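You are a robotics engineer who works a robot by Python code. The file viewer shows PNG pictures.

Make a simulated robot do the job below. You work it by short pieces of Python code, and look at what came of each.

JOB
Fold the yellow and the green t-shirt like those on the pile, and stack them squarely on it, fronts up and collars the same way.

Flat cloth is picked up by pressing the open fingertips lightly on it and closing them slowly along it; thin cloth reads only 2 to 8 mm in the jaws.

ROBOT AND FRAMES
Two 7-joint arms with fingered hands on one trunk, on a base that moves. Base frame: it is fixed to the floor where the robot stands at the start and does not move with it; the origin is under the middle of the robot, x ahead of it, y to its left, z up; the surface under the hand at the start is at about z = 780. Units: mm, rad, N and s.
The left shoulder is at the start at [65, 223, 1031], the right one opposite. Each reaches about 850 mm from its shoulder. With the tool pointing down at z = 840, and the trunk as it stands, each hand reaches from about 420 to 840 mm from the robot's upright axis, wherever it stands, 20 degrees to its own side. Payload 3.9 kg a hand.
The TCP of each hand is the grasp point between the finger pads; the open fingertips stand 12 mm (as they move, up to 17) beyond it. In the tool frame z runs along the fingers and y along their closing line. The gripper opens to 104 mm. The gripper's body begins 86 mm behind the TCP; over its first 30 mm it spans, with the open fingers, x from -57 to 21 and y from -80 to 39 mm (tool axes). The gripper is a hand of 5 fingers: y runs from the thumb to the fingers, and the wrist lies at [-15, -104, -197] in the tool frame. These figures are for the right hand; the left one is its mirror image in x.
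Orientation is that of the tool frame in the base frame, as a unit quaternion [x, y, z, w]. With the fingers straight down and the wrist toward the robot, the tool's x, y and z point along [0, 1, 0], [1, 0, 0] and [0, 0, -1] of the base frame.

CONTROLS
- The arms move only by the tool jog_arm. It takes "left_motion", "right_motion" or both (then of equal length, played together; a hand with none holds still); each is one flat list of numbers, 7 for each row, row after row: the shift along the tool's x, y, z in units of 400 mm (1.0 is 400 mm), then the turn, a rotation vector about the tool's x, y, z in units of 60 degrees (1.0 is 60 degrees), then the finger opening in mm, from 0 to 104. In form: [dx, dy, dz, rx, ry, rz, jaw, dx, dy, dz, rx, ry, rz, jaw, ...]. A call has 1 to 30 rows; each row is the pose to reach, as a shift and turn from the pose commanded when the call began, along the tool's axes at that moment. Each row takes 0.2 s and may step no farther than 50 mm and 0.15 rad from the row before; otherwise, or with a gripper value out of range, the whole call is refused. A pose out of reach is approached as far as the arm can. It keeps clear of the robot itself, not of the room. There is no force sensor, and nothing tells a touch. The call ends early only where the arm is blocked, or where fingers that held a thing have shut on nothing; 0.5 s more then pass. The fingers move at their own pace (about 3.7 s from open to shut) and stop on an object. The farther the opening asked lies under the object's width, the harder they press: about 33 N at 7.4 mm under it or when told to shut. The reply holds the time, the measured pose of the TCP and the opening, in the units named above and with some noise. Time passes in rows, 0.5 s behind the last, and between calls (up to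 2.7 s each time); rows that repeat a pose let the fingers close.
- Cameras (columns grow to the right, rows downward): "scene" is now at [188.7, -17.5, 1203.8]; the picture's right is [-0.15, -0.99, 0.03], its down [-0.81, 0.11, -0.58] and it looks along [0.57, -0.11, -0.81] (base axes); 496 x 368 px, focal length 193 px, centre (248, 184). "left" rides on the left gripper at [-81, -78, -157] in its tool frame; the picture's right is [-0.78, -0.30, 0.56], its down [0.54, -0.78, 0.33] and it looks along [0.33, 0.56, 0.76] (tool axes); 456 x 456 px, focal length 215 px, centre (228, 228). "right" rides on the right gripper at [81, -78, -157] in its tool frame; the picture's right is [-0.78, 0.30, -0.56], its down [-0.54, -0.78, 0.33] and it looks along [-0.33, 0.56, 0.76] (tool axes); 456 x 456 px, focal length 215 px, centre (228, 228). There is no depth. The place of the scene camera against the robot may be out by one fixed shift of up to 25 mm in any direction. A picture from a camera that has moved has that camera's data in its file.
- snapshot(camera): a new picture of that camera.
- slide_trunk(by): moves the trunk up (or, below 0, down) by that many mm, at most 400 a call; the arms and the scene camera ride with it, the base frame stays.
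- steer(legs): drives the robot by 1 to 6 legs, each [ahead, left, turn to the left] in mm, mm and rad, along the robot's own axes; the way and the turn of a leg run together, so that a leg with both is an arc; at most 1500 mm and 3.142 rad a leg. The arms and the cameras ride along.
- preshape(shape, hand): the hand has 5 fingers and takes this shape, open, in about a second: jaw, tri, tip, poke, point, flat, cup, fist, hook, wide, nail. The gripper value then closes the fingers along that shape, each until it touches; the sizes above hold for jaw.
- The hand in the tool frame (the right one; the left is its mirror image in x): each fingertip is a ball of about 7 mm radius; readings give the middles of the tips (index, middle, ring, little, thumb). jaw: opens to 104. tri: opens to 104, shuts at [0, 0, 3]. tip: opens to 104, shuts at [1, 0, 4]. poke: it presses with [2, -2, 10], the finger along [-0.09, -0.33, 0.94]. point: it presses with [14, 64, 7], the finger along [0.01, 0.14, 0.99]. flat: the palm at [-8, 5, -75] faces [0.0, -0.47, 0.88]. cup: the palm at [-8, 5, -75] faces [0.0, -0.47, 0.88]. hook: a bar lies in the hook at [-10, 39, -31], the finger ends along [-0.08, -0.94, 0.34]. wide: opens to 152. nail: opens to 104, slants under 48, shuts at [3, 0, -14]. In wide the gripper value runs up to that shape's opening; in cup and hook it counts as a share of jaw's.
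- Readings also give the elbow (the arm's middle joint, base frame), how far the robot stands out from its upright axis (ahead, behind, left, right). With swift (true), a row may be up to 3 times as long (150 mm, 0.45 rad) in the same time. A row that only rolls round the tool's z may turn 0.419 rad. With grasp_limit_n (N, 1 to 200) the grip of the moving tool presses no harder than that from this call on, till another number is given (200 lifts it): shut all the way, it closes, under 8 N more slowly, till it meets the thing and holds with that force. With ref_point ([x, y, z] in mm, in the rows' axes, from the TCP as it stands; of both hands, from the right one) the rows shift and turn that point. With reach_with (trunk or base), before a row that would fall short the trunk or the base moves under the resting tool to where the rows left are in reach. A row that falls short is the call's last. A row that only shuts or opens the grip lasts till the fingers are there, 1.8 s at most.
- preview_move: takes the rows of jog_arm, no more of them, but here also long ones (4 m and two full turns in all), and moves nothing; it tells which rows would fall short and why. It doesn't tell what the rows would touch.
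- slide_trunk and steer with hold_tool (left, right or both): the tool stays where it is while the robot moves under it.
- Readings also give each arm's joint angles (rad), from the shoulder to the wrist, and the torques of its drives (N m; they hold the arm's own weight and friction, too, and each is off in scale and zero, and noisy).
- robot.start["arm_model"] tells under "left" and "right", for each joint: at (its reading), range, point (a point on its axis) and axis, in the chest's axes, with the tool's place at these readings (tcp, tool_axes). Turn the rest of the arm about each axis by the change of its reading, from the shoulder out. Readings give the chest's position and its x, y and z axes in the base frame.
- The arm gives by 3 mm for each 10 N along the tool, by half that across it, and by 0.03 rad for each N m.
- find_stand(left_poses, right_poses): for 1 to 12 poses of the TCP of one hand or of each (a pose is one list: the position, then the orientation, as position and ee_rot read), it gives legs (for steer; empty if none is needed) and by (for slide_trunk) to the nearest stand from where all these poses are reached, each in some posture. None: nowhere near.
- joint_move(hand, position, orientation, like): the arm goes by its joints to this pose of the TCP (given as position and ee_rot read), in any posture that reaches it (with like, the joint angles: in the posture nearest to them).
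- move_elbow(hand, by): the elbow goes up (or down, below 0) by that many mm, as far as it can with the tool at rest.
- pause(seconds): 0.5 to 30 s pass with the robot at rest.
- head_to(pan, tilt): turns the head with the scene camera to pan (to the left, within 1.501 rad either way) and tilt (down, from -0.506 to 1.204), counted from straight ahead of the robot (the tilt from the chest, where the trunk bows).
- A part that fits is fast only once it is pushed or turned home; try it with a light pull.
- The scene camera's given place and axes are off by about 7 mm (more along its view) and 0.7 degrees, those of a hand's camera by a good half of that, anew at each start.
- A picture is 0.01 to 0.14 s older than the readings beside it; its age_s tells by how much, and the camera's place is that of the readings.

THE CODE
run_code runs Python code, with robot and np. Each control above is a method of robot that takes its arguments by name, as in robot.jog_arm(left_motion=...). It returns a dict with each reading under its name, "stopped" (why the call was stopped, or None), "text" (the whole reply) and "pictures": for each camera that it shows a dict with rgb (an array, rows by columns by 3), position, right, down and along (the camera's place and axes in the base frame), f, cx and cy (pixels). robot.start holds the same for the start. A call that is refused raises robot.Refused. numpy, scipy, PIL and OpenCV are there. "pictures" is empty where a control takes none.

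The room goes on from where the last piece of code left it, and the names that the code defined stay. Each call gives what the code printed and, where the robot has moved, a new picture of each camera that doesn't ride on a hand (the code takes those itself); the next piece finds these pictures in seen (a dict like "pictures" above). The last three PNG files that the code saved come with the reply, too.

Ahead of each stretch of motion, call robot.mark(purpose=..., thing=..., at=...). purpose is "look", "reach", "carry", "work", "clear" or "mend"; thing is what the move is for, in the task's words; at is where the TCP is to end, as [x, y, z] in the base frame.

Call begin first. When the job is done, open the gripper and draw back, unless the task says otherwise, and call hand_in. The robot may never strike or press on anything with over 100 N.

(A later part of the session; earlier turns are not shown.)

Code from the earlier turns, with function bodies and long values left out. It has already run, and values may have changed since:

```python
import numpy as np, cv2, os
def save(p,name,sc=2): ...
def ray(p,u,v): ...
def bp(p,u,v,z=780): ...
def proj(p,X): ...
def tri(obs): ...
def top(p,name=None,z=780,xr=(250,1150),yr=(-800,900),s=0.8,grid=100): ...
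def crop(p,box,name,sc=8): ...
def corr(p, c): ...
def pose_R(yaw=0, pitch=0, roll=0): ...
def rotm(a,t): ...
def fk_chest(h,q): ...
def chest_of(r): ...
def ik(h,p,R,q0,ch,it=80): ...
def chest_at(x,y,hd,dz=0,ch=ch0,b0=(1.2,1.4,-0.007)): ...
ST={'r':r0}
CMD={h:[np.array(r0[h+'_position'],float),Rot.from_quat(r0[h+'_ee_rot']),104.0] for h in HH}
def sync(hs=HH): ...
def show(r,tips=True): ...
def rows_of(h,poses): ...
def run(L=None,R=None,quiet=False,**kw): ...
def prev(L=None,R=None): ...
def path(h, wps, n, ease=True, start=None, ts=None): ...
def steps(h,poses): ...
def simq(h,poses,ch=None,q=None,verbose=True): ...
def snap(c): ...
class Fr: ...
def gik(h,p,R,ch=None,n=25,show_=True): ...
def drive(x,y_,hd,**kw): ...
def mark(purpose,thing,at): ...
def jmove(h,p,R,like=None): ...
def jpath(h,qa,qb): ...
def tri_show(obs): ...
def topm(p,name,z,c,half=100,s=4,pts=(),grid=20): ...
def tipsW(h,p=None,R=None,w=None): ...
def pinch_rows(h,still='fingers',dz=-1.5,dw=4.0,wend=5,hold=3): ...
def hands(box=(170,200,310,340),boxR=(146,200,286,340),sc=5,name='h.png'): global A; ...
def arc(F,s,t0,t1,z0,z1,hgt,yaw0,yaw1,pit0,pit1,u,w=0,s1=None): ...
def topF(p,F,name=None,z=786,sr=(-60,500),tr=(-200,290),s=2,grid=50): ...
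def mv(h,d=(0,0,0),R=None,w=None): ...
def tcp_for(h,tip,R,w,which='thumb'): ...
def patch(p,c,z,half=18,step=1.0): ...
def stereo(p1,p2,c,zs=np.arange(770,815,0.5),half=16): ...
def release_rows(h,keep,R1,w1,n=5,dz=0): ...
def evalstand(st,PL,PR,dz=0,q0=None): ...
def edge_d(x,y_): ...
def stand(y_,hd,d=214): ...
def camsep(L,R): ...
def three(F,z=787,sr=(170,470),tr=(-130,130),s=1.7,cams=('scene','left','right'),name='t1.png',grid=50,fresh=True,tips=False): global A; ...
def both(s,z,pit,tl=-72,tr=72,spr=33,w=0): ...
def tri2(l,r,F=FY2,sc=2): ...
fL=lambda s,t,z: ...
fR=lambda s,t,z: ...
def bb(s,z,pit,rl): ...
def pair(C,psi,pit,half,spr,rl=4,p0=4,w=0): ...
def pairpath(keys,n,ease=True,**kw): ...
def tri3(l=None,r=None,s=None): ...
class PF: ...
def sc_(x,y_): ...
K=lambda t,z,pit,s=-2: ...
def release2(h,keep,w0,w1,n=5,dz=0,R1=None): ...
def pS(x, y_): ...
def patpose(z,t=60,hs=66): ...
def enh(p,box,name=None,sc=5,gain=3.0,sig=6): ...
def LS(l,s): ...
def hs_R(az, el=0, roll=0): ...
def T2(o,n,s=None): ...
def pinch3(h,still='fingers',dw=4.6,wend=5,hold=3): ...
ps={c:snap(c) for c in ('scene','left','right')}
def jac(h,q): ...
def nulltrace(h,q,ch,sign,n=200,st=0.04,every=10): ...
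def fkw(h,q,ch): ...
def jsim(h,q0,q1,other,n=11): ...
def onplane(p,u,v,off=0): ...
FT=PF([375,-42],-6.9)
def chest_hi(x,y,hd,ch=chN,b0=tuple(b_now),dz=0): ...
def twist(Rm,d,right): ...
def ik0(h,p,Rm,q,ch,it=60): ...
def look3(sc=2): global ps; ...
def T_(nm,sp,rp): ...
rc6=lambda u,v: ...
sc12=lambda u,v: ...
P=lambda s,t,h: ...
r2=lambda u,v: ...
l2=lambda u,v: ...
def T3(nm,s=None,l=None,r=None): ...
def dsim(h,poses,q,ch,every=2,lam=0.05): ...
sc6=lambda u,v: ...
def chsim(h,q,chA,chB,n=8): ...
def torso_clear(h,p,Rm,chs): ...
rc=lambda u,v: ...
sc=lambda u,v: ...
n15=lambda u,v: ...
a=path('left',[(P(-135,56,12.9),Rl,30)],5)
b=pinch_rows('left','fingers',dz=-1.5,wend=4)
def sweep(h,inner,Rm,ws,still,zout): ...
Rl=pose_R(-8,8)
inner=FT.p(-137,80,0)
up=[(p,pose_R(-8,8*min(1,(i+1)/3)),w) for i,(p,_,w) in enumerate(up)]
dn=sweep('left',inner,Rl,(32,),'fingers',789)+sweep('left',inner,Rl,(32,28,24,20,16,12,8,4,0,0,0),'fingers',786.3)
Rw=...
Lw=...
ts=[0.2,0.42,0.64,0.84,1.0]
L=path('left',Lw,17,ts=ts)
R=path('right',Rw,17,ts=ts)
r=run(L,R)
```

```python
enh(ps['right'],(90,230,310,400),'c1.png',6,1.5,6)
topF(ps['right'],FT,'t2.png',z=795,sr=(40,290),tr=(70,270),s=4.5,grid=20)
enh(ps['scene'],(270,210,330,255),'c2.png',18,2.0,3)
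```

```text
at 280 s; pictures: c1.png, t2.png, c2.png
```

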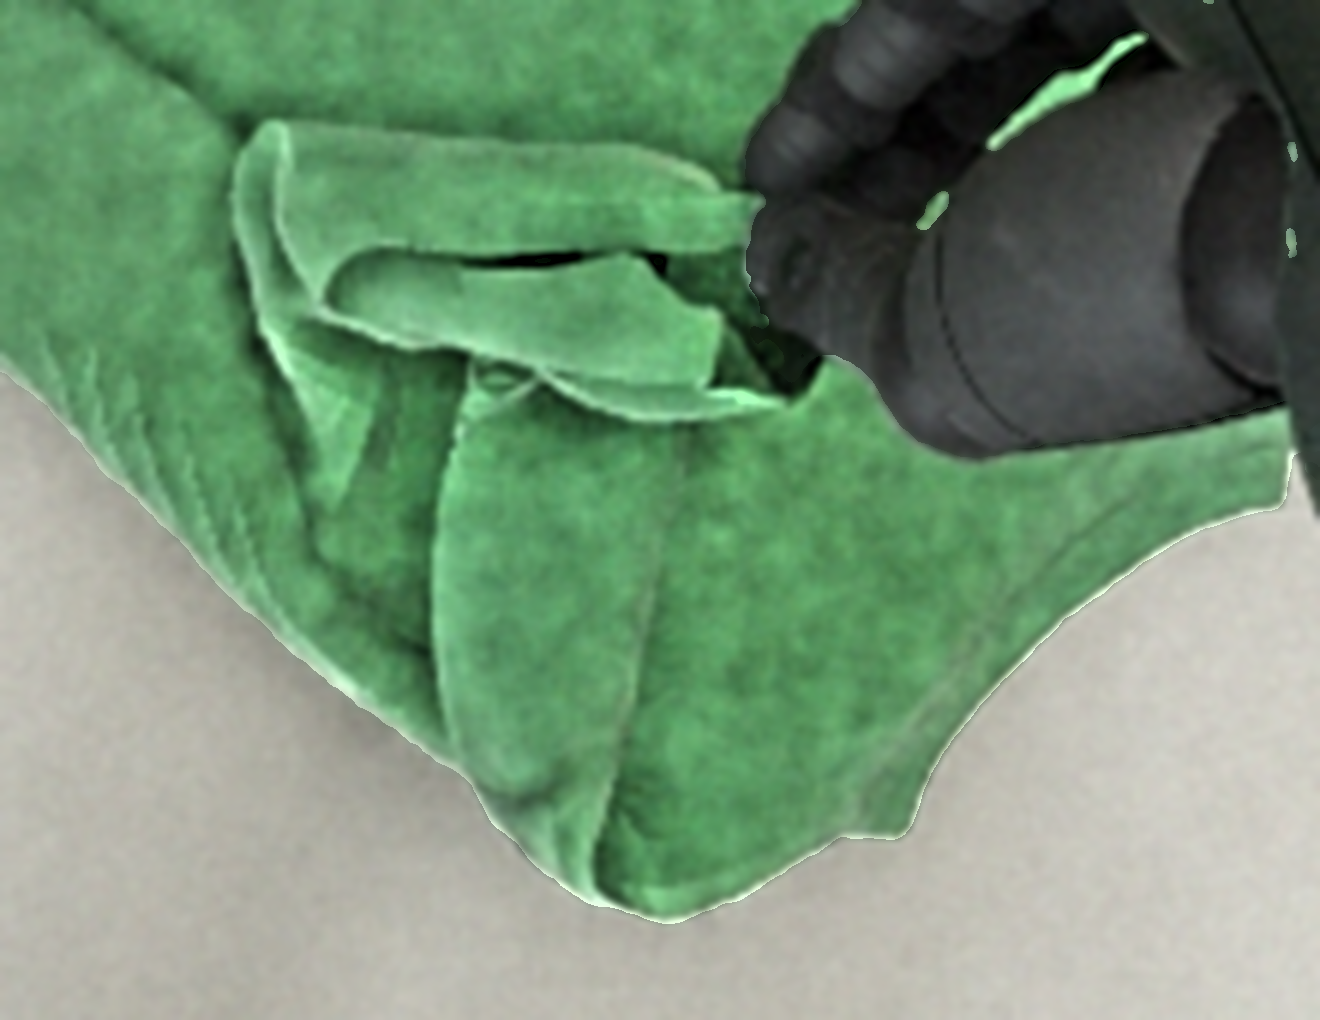

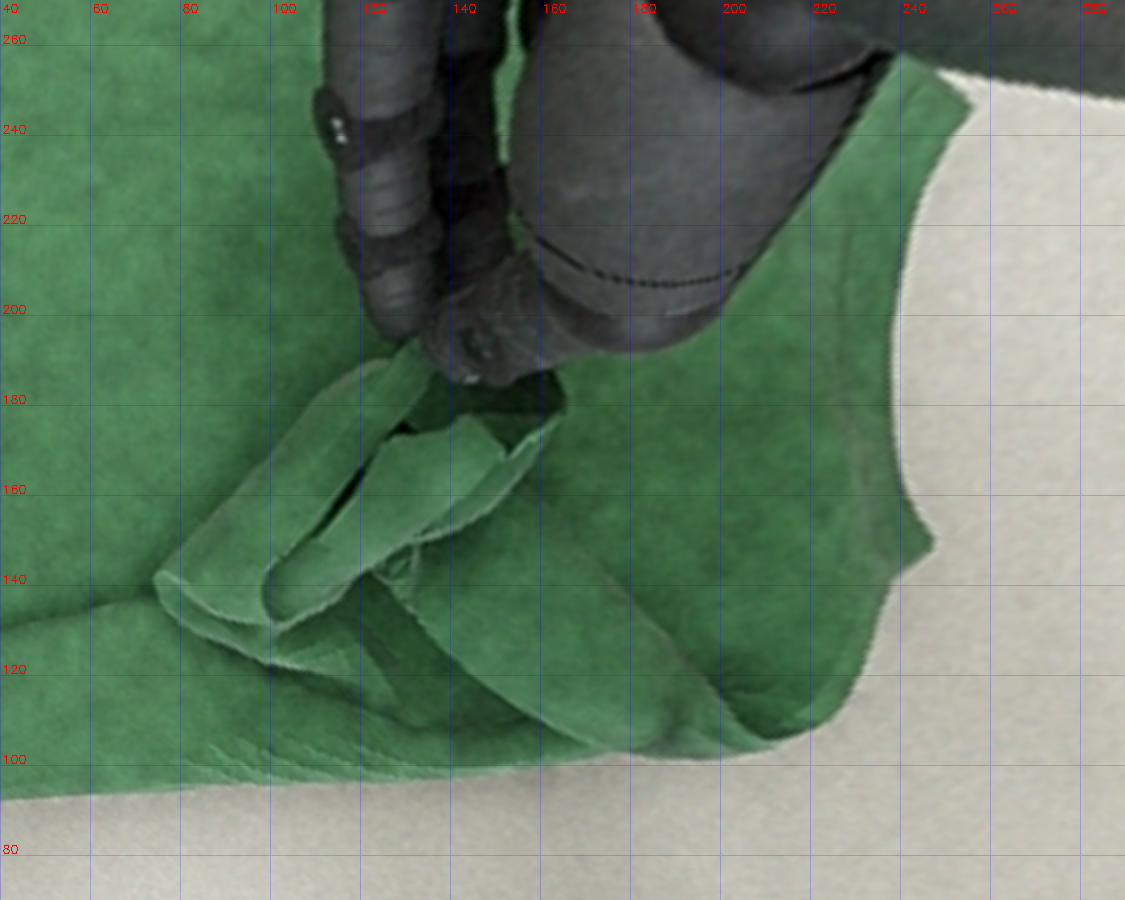

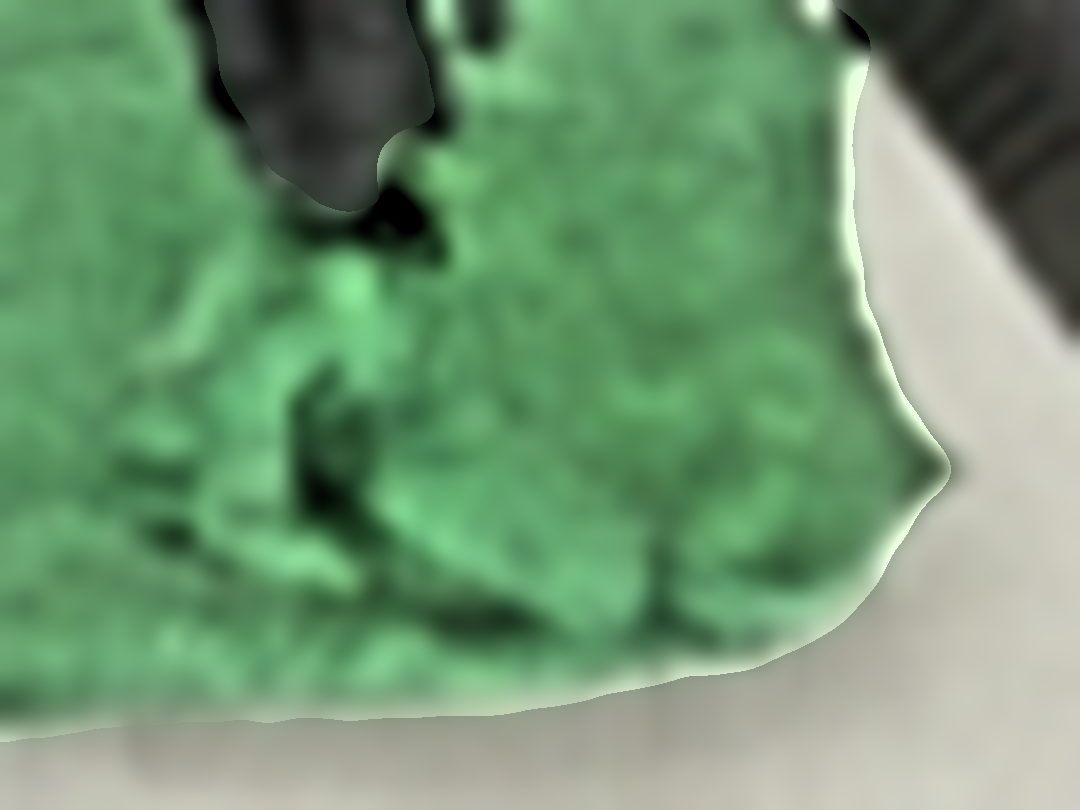

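```python
L=path('left',[(P(-142,156,21),pose_R(-8,-30),0)],6); R=path('right',[(P(140,220,25),pose_R(16,-29),0)],6)
r=ST['r']; dsim('right',R,r['right_joint angles'],chest_of(r),3)
mark('work','near side of the green t-shirt',R[-1][0])
r=run(L,R); look3()
topF(ps['scene'],FT,'t1.png',z=787,sr=(-220,330),tr=(40,400),s=2.4)
three(FT,z=788,sr=(-200,290),tr=(60,260),s=1.3,cams=('left','right'),name='t2.png',grid=20)
```

```text
right 2 [ 0.77  0.29 -0.61  1.19  0.6  -1.57  0.02] 0.0 [ 278. -292. 1009.]
right 5 [ 0.81  0.26 -0.62  1.07  0.61 -1.52 -0.03] 0.0 [ 289. -285. 1017.]
left  p=[547.3  81.7 800.6] d=[ 0.4  1.5 -0.4] dR=[-0.001  0.003 -0.001] w=4.5
   tips(tool) i,m,t [[-5.8, 9.4, 2.7], [10.2, 7.3, 2.8], [-0.2, 1.4, -0.6]]  low z [786.6 787.5 791.1 801.1 793.4]  q [0.949, 0.414, -1.223, 1.386, 0.906, -1.442, 0.878]  tau [11.9, 1.39, 5.73, 2.85, 0.04, 0.05, -0.06]
right p=[ 576.9 -206.3  805.7] d=[0.3 1.1 0.7] dR=[ 0.003  0.002 -0.005] w=1.3
   tips(tool) i,m,t [[4.9, 8.5, 4.9], [-10.7, 6.1, 2.9], [-0.8, -4.2, 0.9]]  low z [790.3 793.2 797.6 807.3 800. ]  q [0.806, 0.264, -0.618, 1.084, 0.606, -1.536, -0.016]  tau [15.96, 0.34, 3.76, 4.99, -0.15, 0.24, 0.05]
t 282.1 base [77.8, 38.9, -0.131] chest [51.1, 43.9, 1227.0]
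at 282 s; pictures: scene, h.png, t1.png, t2.png
```

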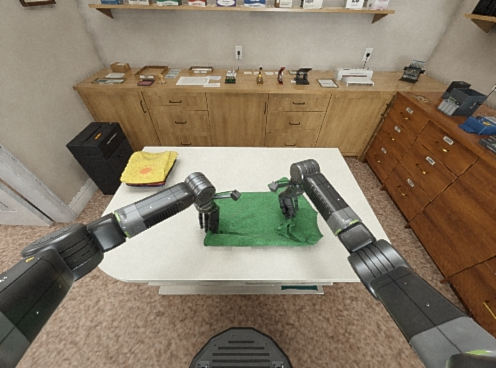

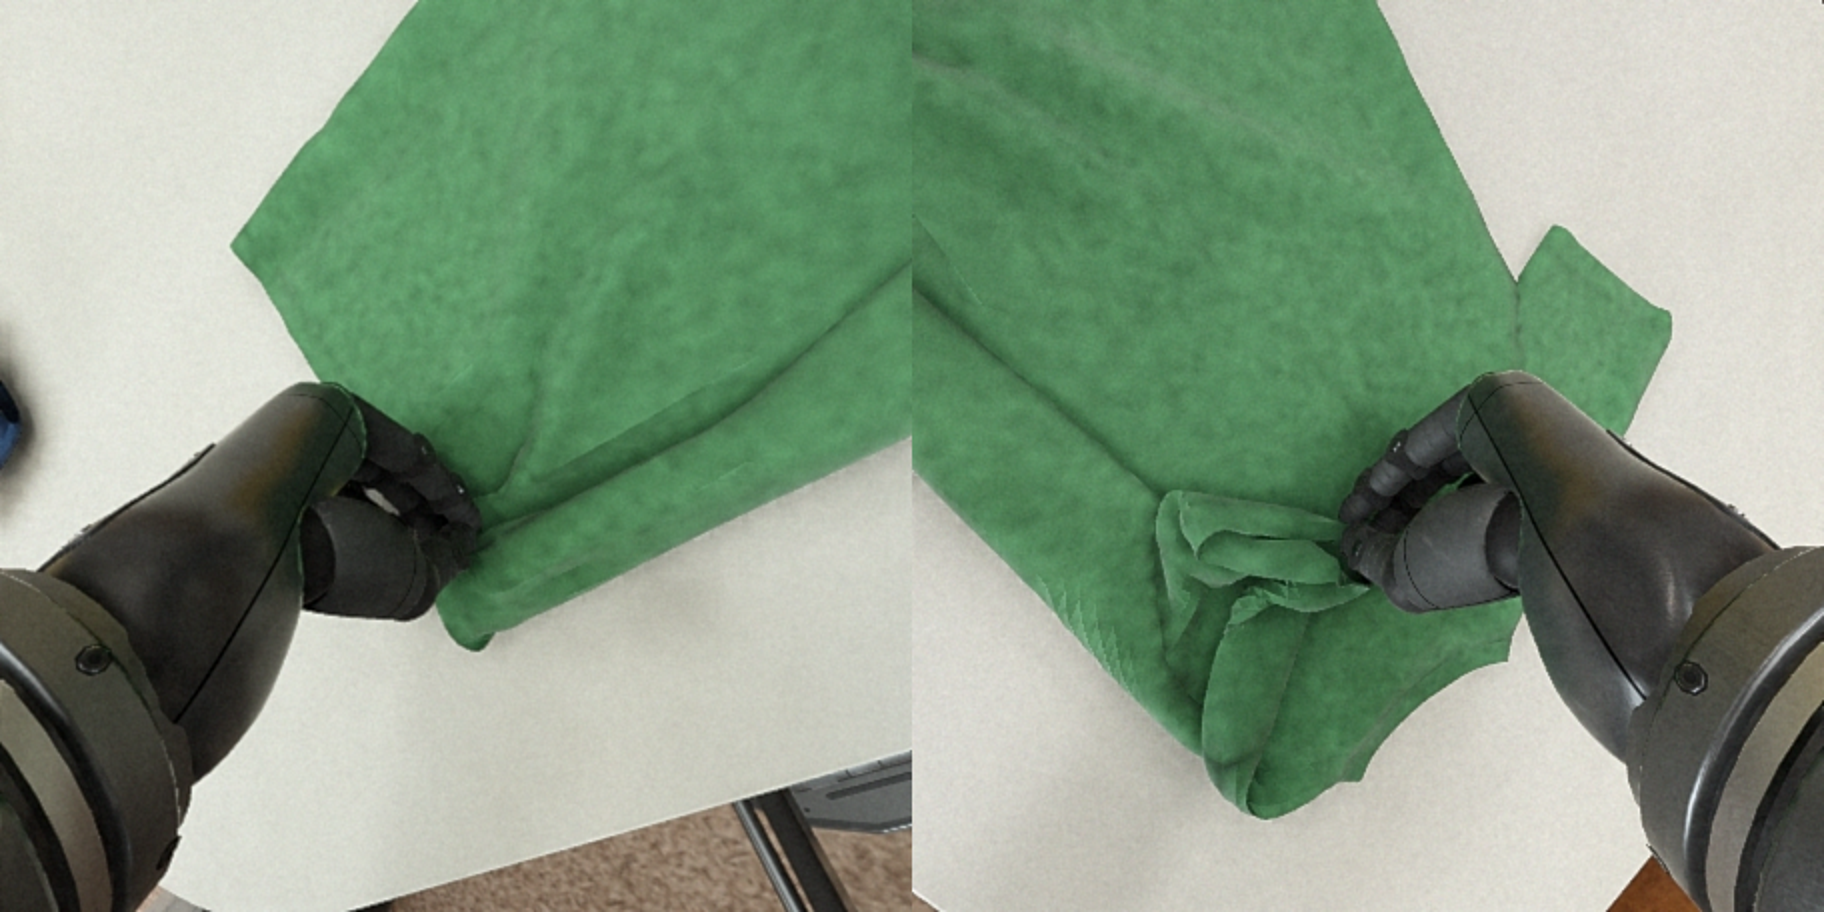

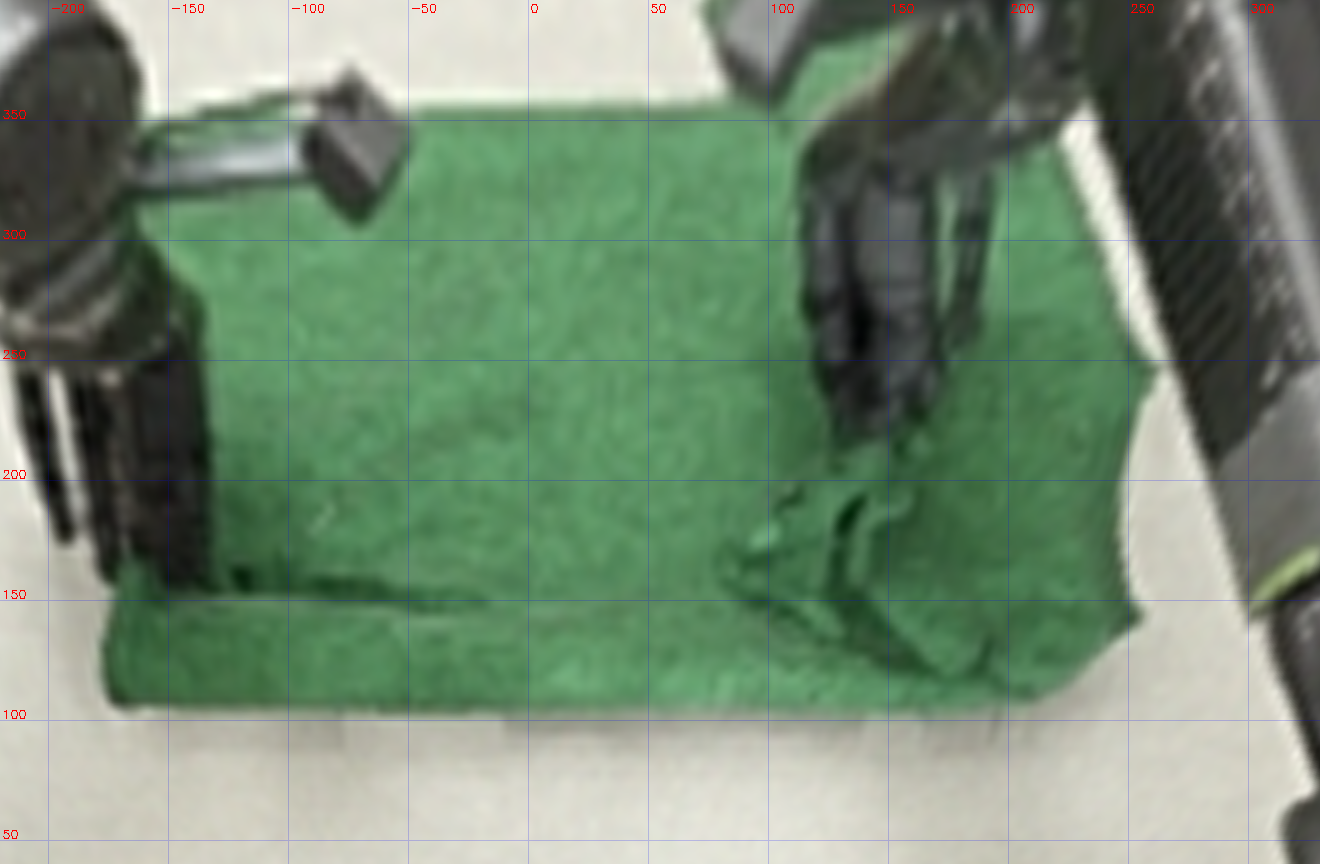

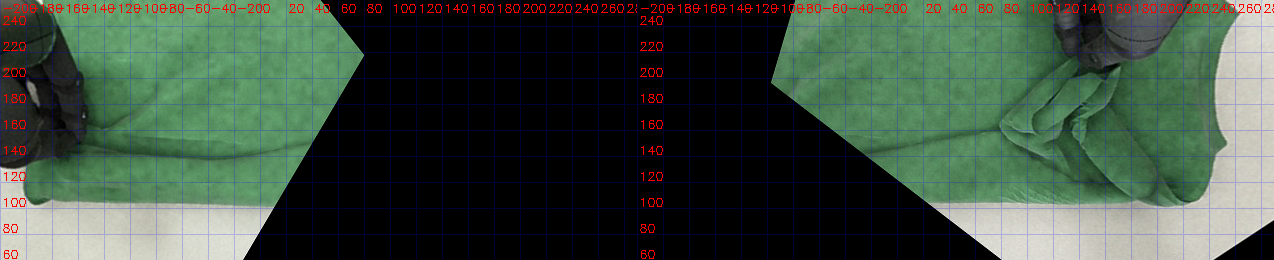

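```python
def rel(h,yaw0,pit0,yaw1,pit1,dth,w1,n=5,w0=4,keep='thumb',roll=0):
    p,Rm,_=CMD[h]; T=tipsW(h,p,Rm,w0); t0=T[2] if keep=='thumb' else T[:2].mean(0); rows=[]
    for i in range(n):
        u=(i+1)/n; Rm=pose_R(yaw0+(yaw1-yaw0)*u,pit0+(pit1-pit0)*u,roll); w=w0+4+(w1-w0-4)*u
        rows.append(tuple(tcp_for(h,t0+np.array(dth)*u,Rm,w,keep)))
    return rows
tw=FT.p(0,1,0)-FT.p(0,0,0); sw=FT.p(1,0,0)-FT.p(0,0,0)
aL=rel('left',-8,-30,-8,-2,tw*11+np.array([0,0,-2.]),30)
aR=rel('right',16,-29,10,-4,tw*8+np.array([0,0,-2.]),30)
for h,a in (('left',aL),('right',aR)):
    for p_,Rm,w in a: print(h,FT.st(p_).round(),round(p_[2]-780,1),round(w),[(FT.st(x).round().tolist(),round(float(x[2])-787,1)) for x in tipsW(h,p_,Rm,w)][::2])
bL=path('left',[(aL[-1][0]+np.array([0,0,35.])+tw*4,pose_R(-8,0),30),(P(-165,225,85),pose_R(5,4),30)],11,start=aL[-1])
bR=path('right',[(aR[-1][0]+np.array([0,0,35.]),pose_R(2,0),30),(P(128,170,75),pose_R(-40,8),28)],11,start=aR[-1])
L=aL+bL; R=aR+bR
r=ST['r']; dsim('right',R,r['right_joint angles'],chest_of(r),4); dsim('left',L,r['left_joint angles'],chest_of(r),4)
print(steps('left',L),steps('right',R),[camsep(a,b) for a,b in zip(L,R)][::2])
```

```text
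left [-142.  162.] 19.4 12 [([-136.0, 172.0], 3.3), ([-142.0, 148.0], 15.5)]
left [-142.  167.] 19.7 17 [([-136.0, 180.0], 3.9), ([-142.0, 150.0], 15.1)]
left [-142.  171.] 20.4 21 [([-136.0, 187.0], 5.5), ([-142.0, 152.0], 14.7)]
left [-142.  176.] 21.5 26 [([-135.0, 195.0], 7.9), ([-142.0, 155.0], 14.3)]
left [-142.  180.] 23.1 30 [([-135.0, 202.0], 11.3), ([-142.0, 157.0], 13.9)]
right [139. 225.] 23.3 12 [([129.0, 233.0], 7.3), ([144.0, 212.0], 19.4)]
right [138. 229.] 23.4 17 [([128.0, 239.0], 7.7), ([144.0, 214.0], 19.0)]
right [138. 233.] 24.0 21 [([127.0, 246.0], 8.8), ([144.0, 215.0], 18.5)]
right [138. 237.] 24.8 26 [([126.0, 253.0], 10.8), ([144.0, 217.0], 18.1)]
right [137. 241.] 26.1 30 [([125.0, 260.0], 13.6), ([144.0, 219.0], 17.7)]
right 3 [ 0.61  0.36 -0.54  1.37  0.53 -1.26  0.1 ] 0.0 [ 234. -311.  981.]
right 7 [ 0.52  0.37 -0.48  1.59  0.33 -1.25  0.36] 0.0 [ 210. -311.  965.]
right 11 [ 0.4   0.27 -0.48  1.76 -0.08 -1.42  0.75] 0.0 [ 186. -278.  939.]
right 15 [ 0.31  0.17 -0.52  1.85 -0.39 -1.63  0.99] 0.0 [ 167. -242.  922.]
left 3 [ 0.87  0.51 -1.28  1.64  0.5  -1.27  1.12] 0.0 [ 361.  375. 1039.]
left 7 [ 0.87  0.55 -1.28  1.74  0.39 -1.29  1.19] 0.0 [ 359.  386. 1043.]
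left 11 [ 0.91  0.55 -1.25  1.76  0.37 -1.35  1.23] 0.0 [ 365.  385. 1050.]
left 15 [ 0.92  0.51 -1.23  1.69  0.32 -1.41  1.31] 0.0 [ 370.  374. 1051.]
(np.float64(10.11967211508798), 0.09773843811168245) (np.float64(16.79366636219754), 0.10130894371852364) [np.float64(132.0), np.float64(142.0), np.float64(149.0), np.float64(143.0), np.float64(129.0), np.float64(110.0), np.float64(89.0), np.float64(79.0)]
at 282 s; pictures: none, as the robot has not moved
```

```python
for i,dz in enumerate((3,3,2,0.5)): L[i]=(L[i][0]+np.array([0,0,dz]),L[i][1],L[i][2])
mark('clear','near side of the green t-shirt',R[-1][0])
old=ps
r=run(L,R); look3()
topF(ps['scene'],FT,'t1.png',z=787,sr=(-220,330),tr=(40,480),s=2.2)
enh(ps['right'],(150,170,330,350),'c1.png',6,1.5,6)
```

```text
left  p=[618.5  95.9 864. ] d=[ 0.3  1.1 -1. ] dR=[-0.     0.005 -0.002] w=27.8
   tips(tool) i,m,t [[-5.9, 21.7, 3.7], [10.8, 22.5, 4.0], [-0.5, -22.6, 3.4]]  low z [854.7 854.5 858.4 870.  852.1]  q [0.911, 0.513, -1.211, 1.688, 0.316, -1.414, 1.302]  tau [10.97, 1.58, 5.84, 2.47, -0.49, 0.22, -0.08]
right p=[ 528.3 -187.8  855.3] d=[-0.1  1.7  0.3] dR=[-0.002 -0.    -0.006] w=27.3
   tips(tool) i,m,t [[5.8, 20.5, 3.2], [-10.7, 20.8, 4.0], [-0.2, -21.9, 3.4]]  low z [848.  847.3 851.7 863.4 841.9]  q [0.335, 0.199, -0.56, 1.852, -0.365, -1.66, 1.031]  tau [10.92, -0.24, 2.54, 5.23, -0.77, 0.37, -0.02]
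t 286.2 base [77.8, 38.9, -0.131] chest [49.9, 44.5, 1227.0]
at 286 s; pictures: scene, h.png, t1.png, c1.png
```

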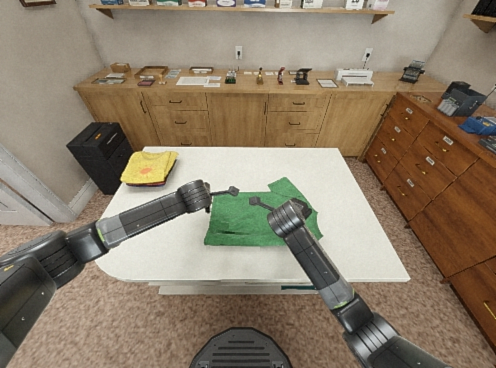

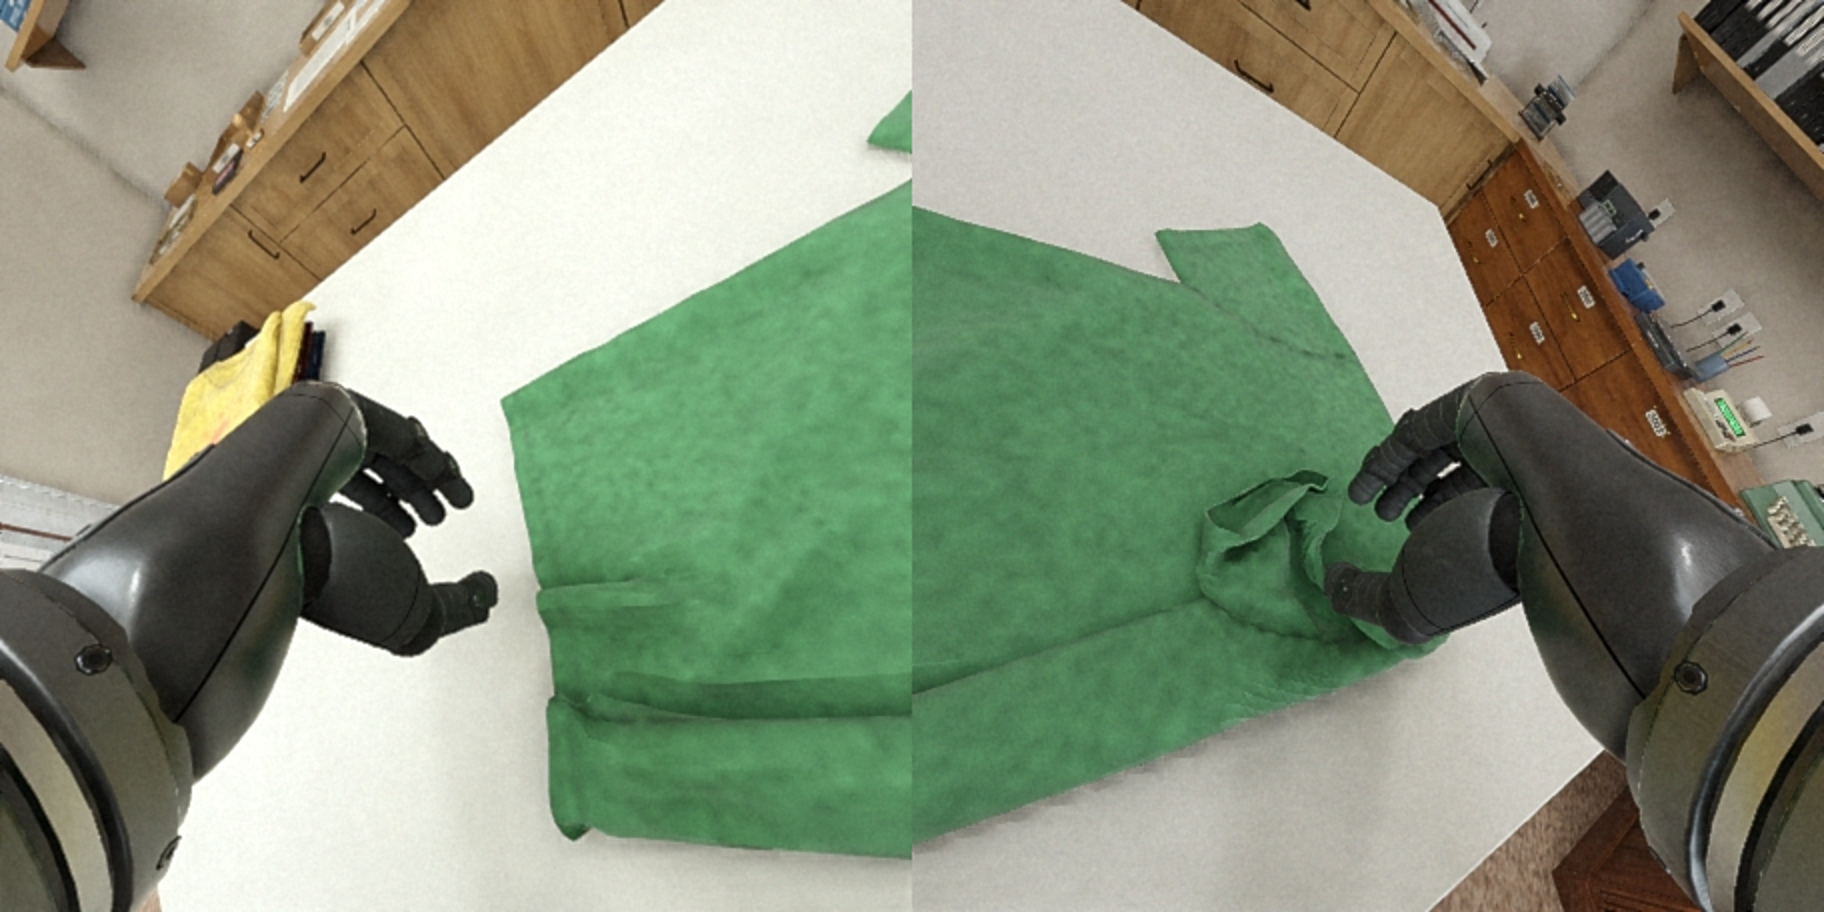

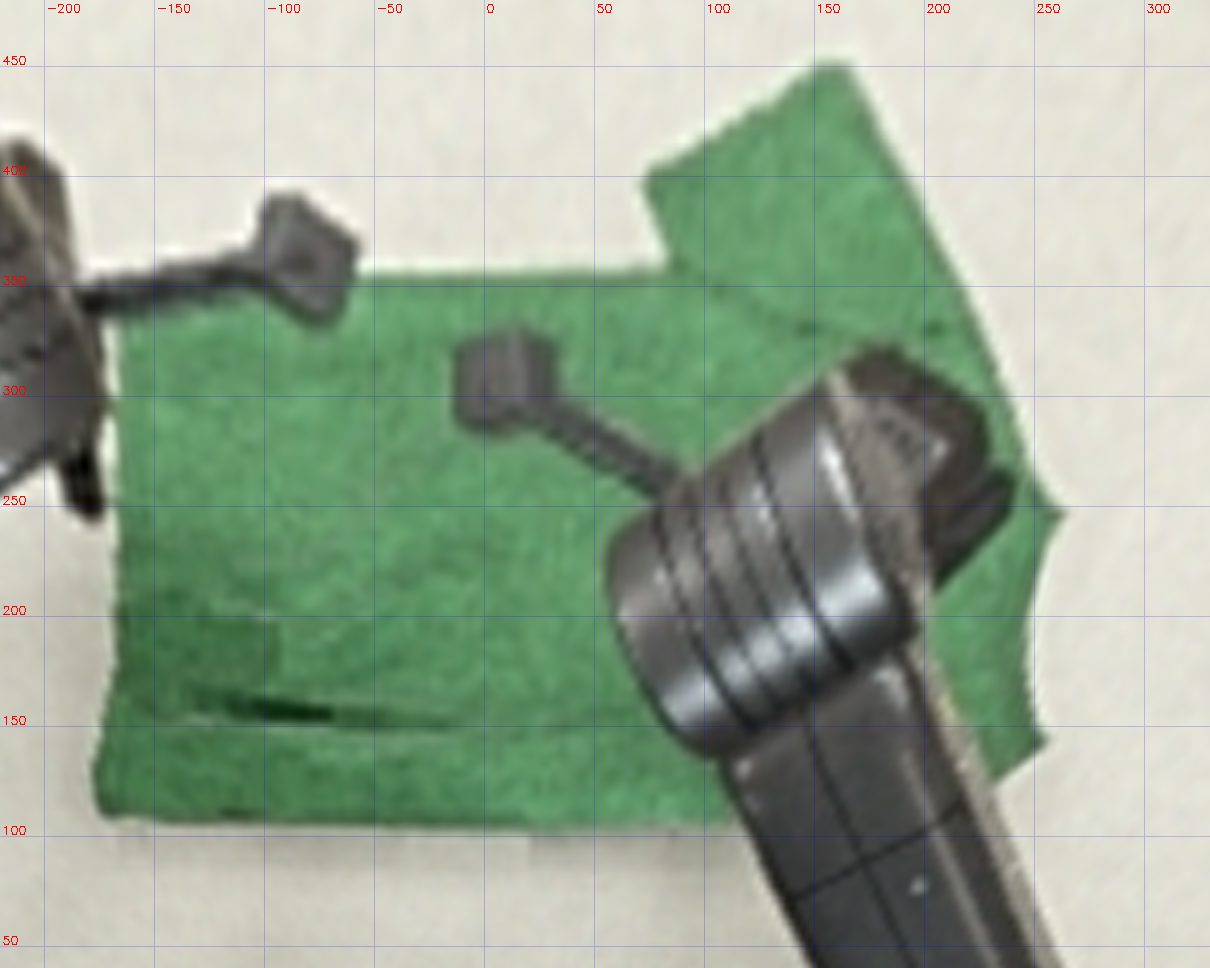

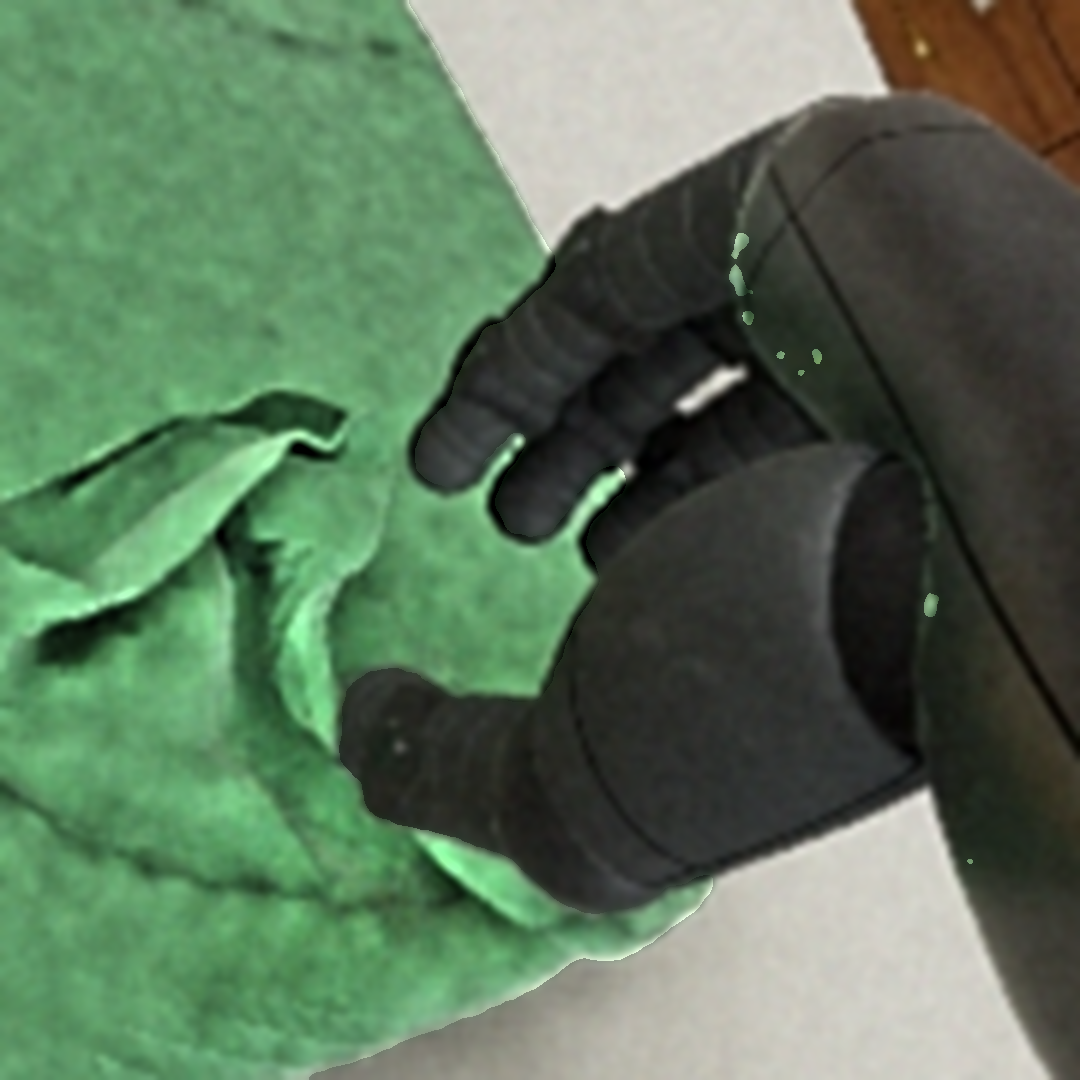

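```python
enh(ps['right'],(130,222,230,332),'c1.png',11,1.5,6)
topF(ps['right'],FT,'t2.png',z=800,sr=(50,250),tr=(90,270),s=5.5,grid=20)
topF(ps['left'],FT,'t1.png',z=786,sr=(-200,60),tr=(90,380),s=3.6,grid=20)
print(ps['right']['position'],FT.st(ps['right']['position']))
```

```text
[505.6 -61.9 999.8] [  4.1 132. ]
at 286 s; pictures: c1.png, t2.png, t1.png
```

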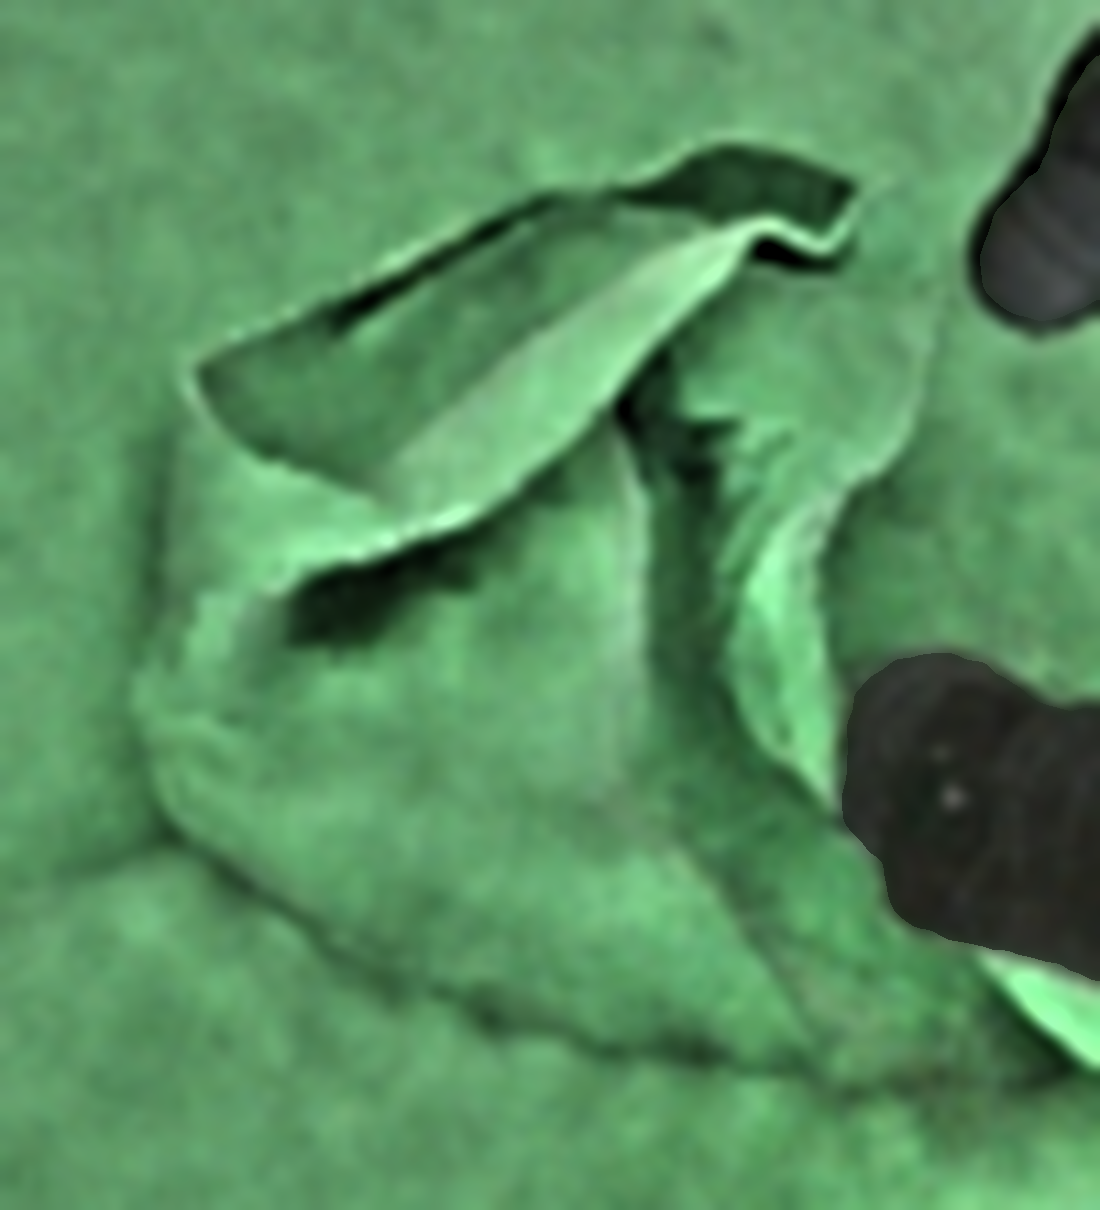

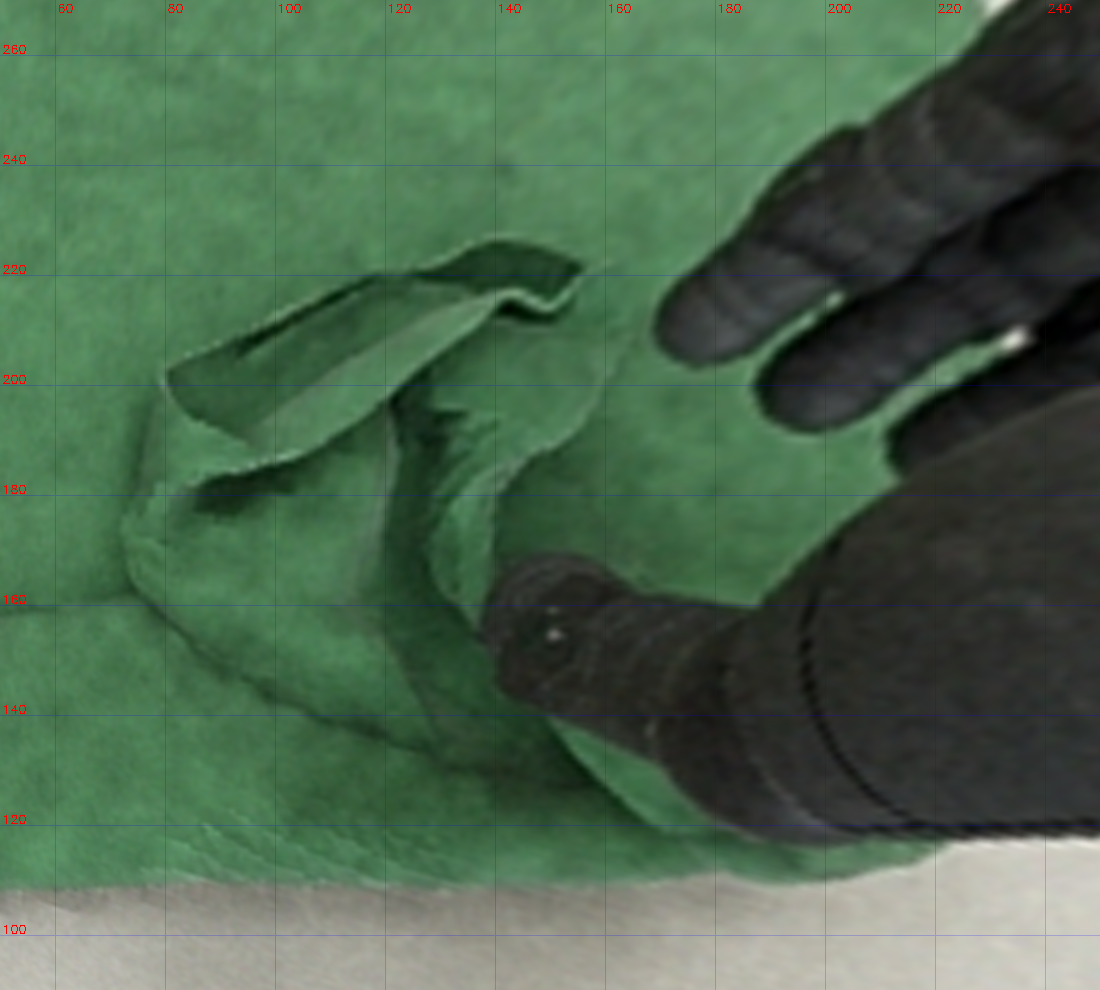

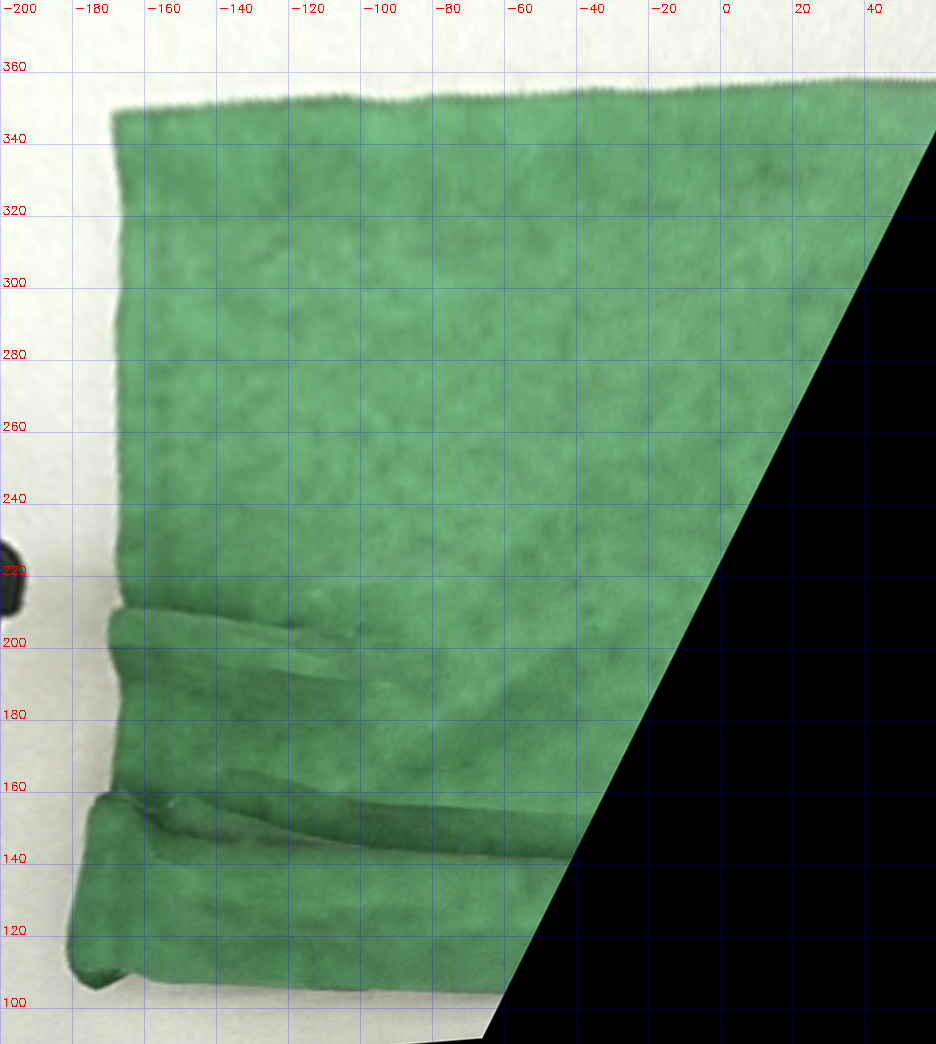

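```python
R=path('right',[(P(152,222,66),pose_R(6,-6),26)],9)
mark('reach','near sleeve of the green t-shirt',R[-1][0])
old=ps
r=run(None,R); look3()
enh(ps['right'],(150,220,270,340),'c1.png',9,1.5,6)
topF(ps['right'],FT,'t2.png',z=800,sr=(50,250),tr=(90,270),s=5.5,grid=20)
```

```text
left  p=[618.4  95.4 864. ] d=[ 0.2  0.6 -1. ] dR=[ 0.001  0.003 -0.002] w=27.8
   tips(tool) i,m,t [[-5.9, 21.7, 3.7], [10.8, 22.5, 4.0], [-0.5, -22.6, 3.4]]  low z [854.7 854.5 858.5 870.1 852.1]  q [0.911, 0.513, -1.211, 1.689, 0.316, -1.415, 1.302]  tau [11.22, 2.24, 6.49, 3.52, -0.42, 0.16, 0.02]
right p=[ 577.1 -218.5  846.2] d=[-0.   1.1  0.2] dR=[-0.002  0.001 -0.001] w=26.2
   tips(tool) i,m,t [[5.8, 20.5, 3.2], [-10.8, 20.2, 3.7], [-0.3, -20.6, 3.2]]  low z [833.8 833.4 837.5 848.9 838.2]  q [0.552, 0.415, -0.475, 1.585, 0.485, -1.361, 0.223]  tau [13.32, 3.08, 4.16, 5.14, -0.33, 0.54, 0.06]
t 288.4 base [77.8, 38.9, -0.131] chest [50.4, 43.8, 1227.0]
at 288 s; pictures: scene, h.png, c1.png, t2.png
```

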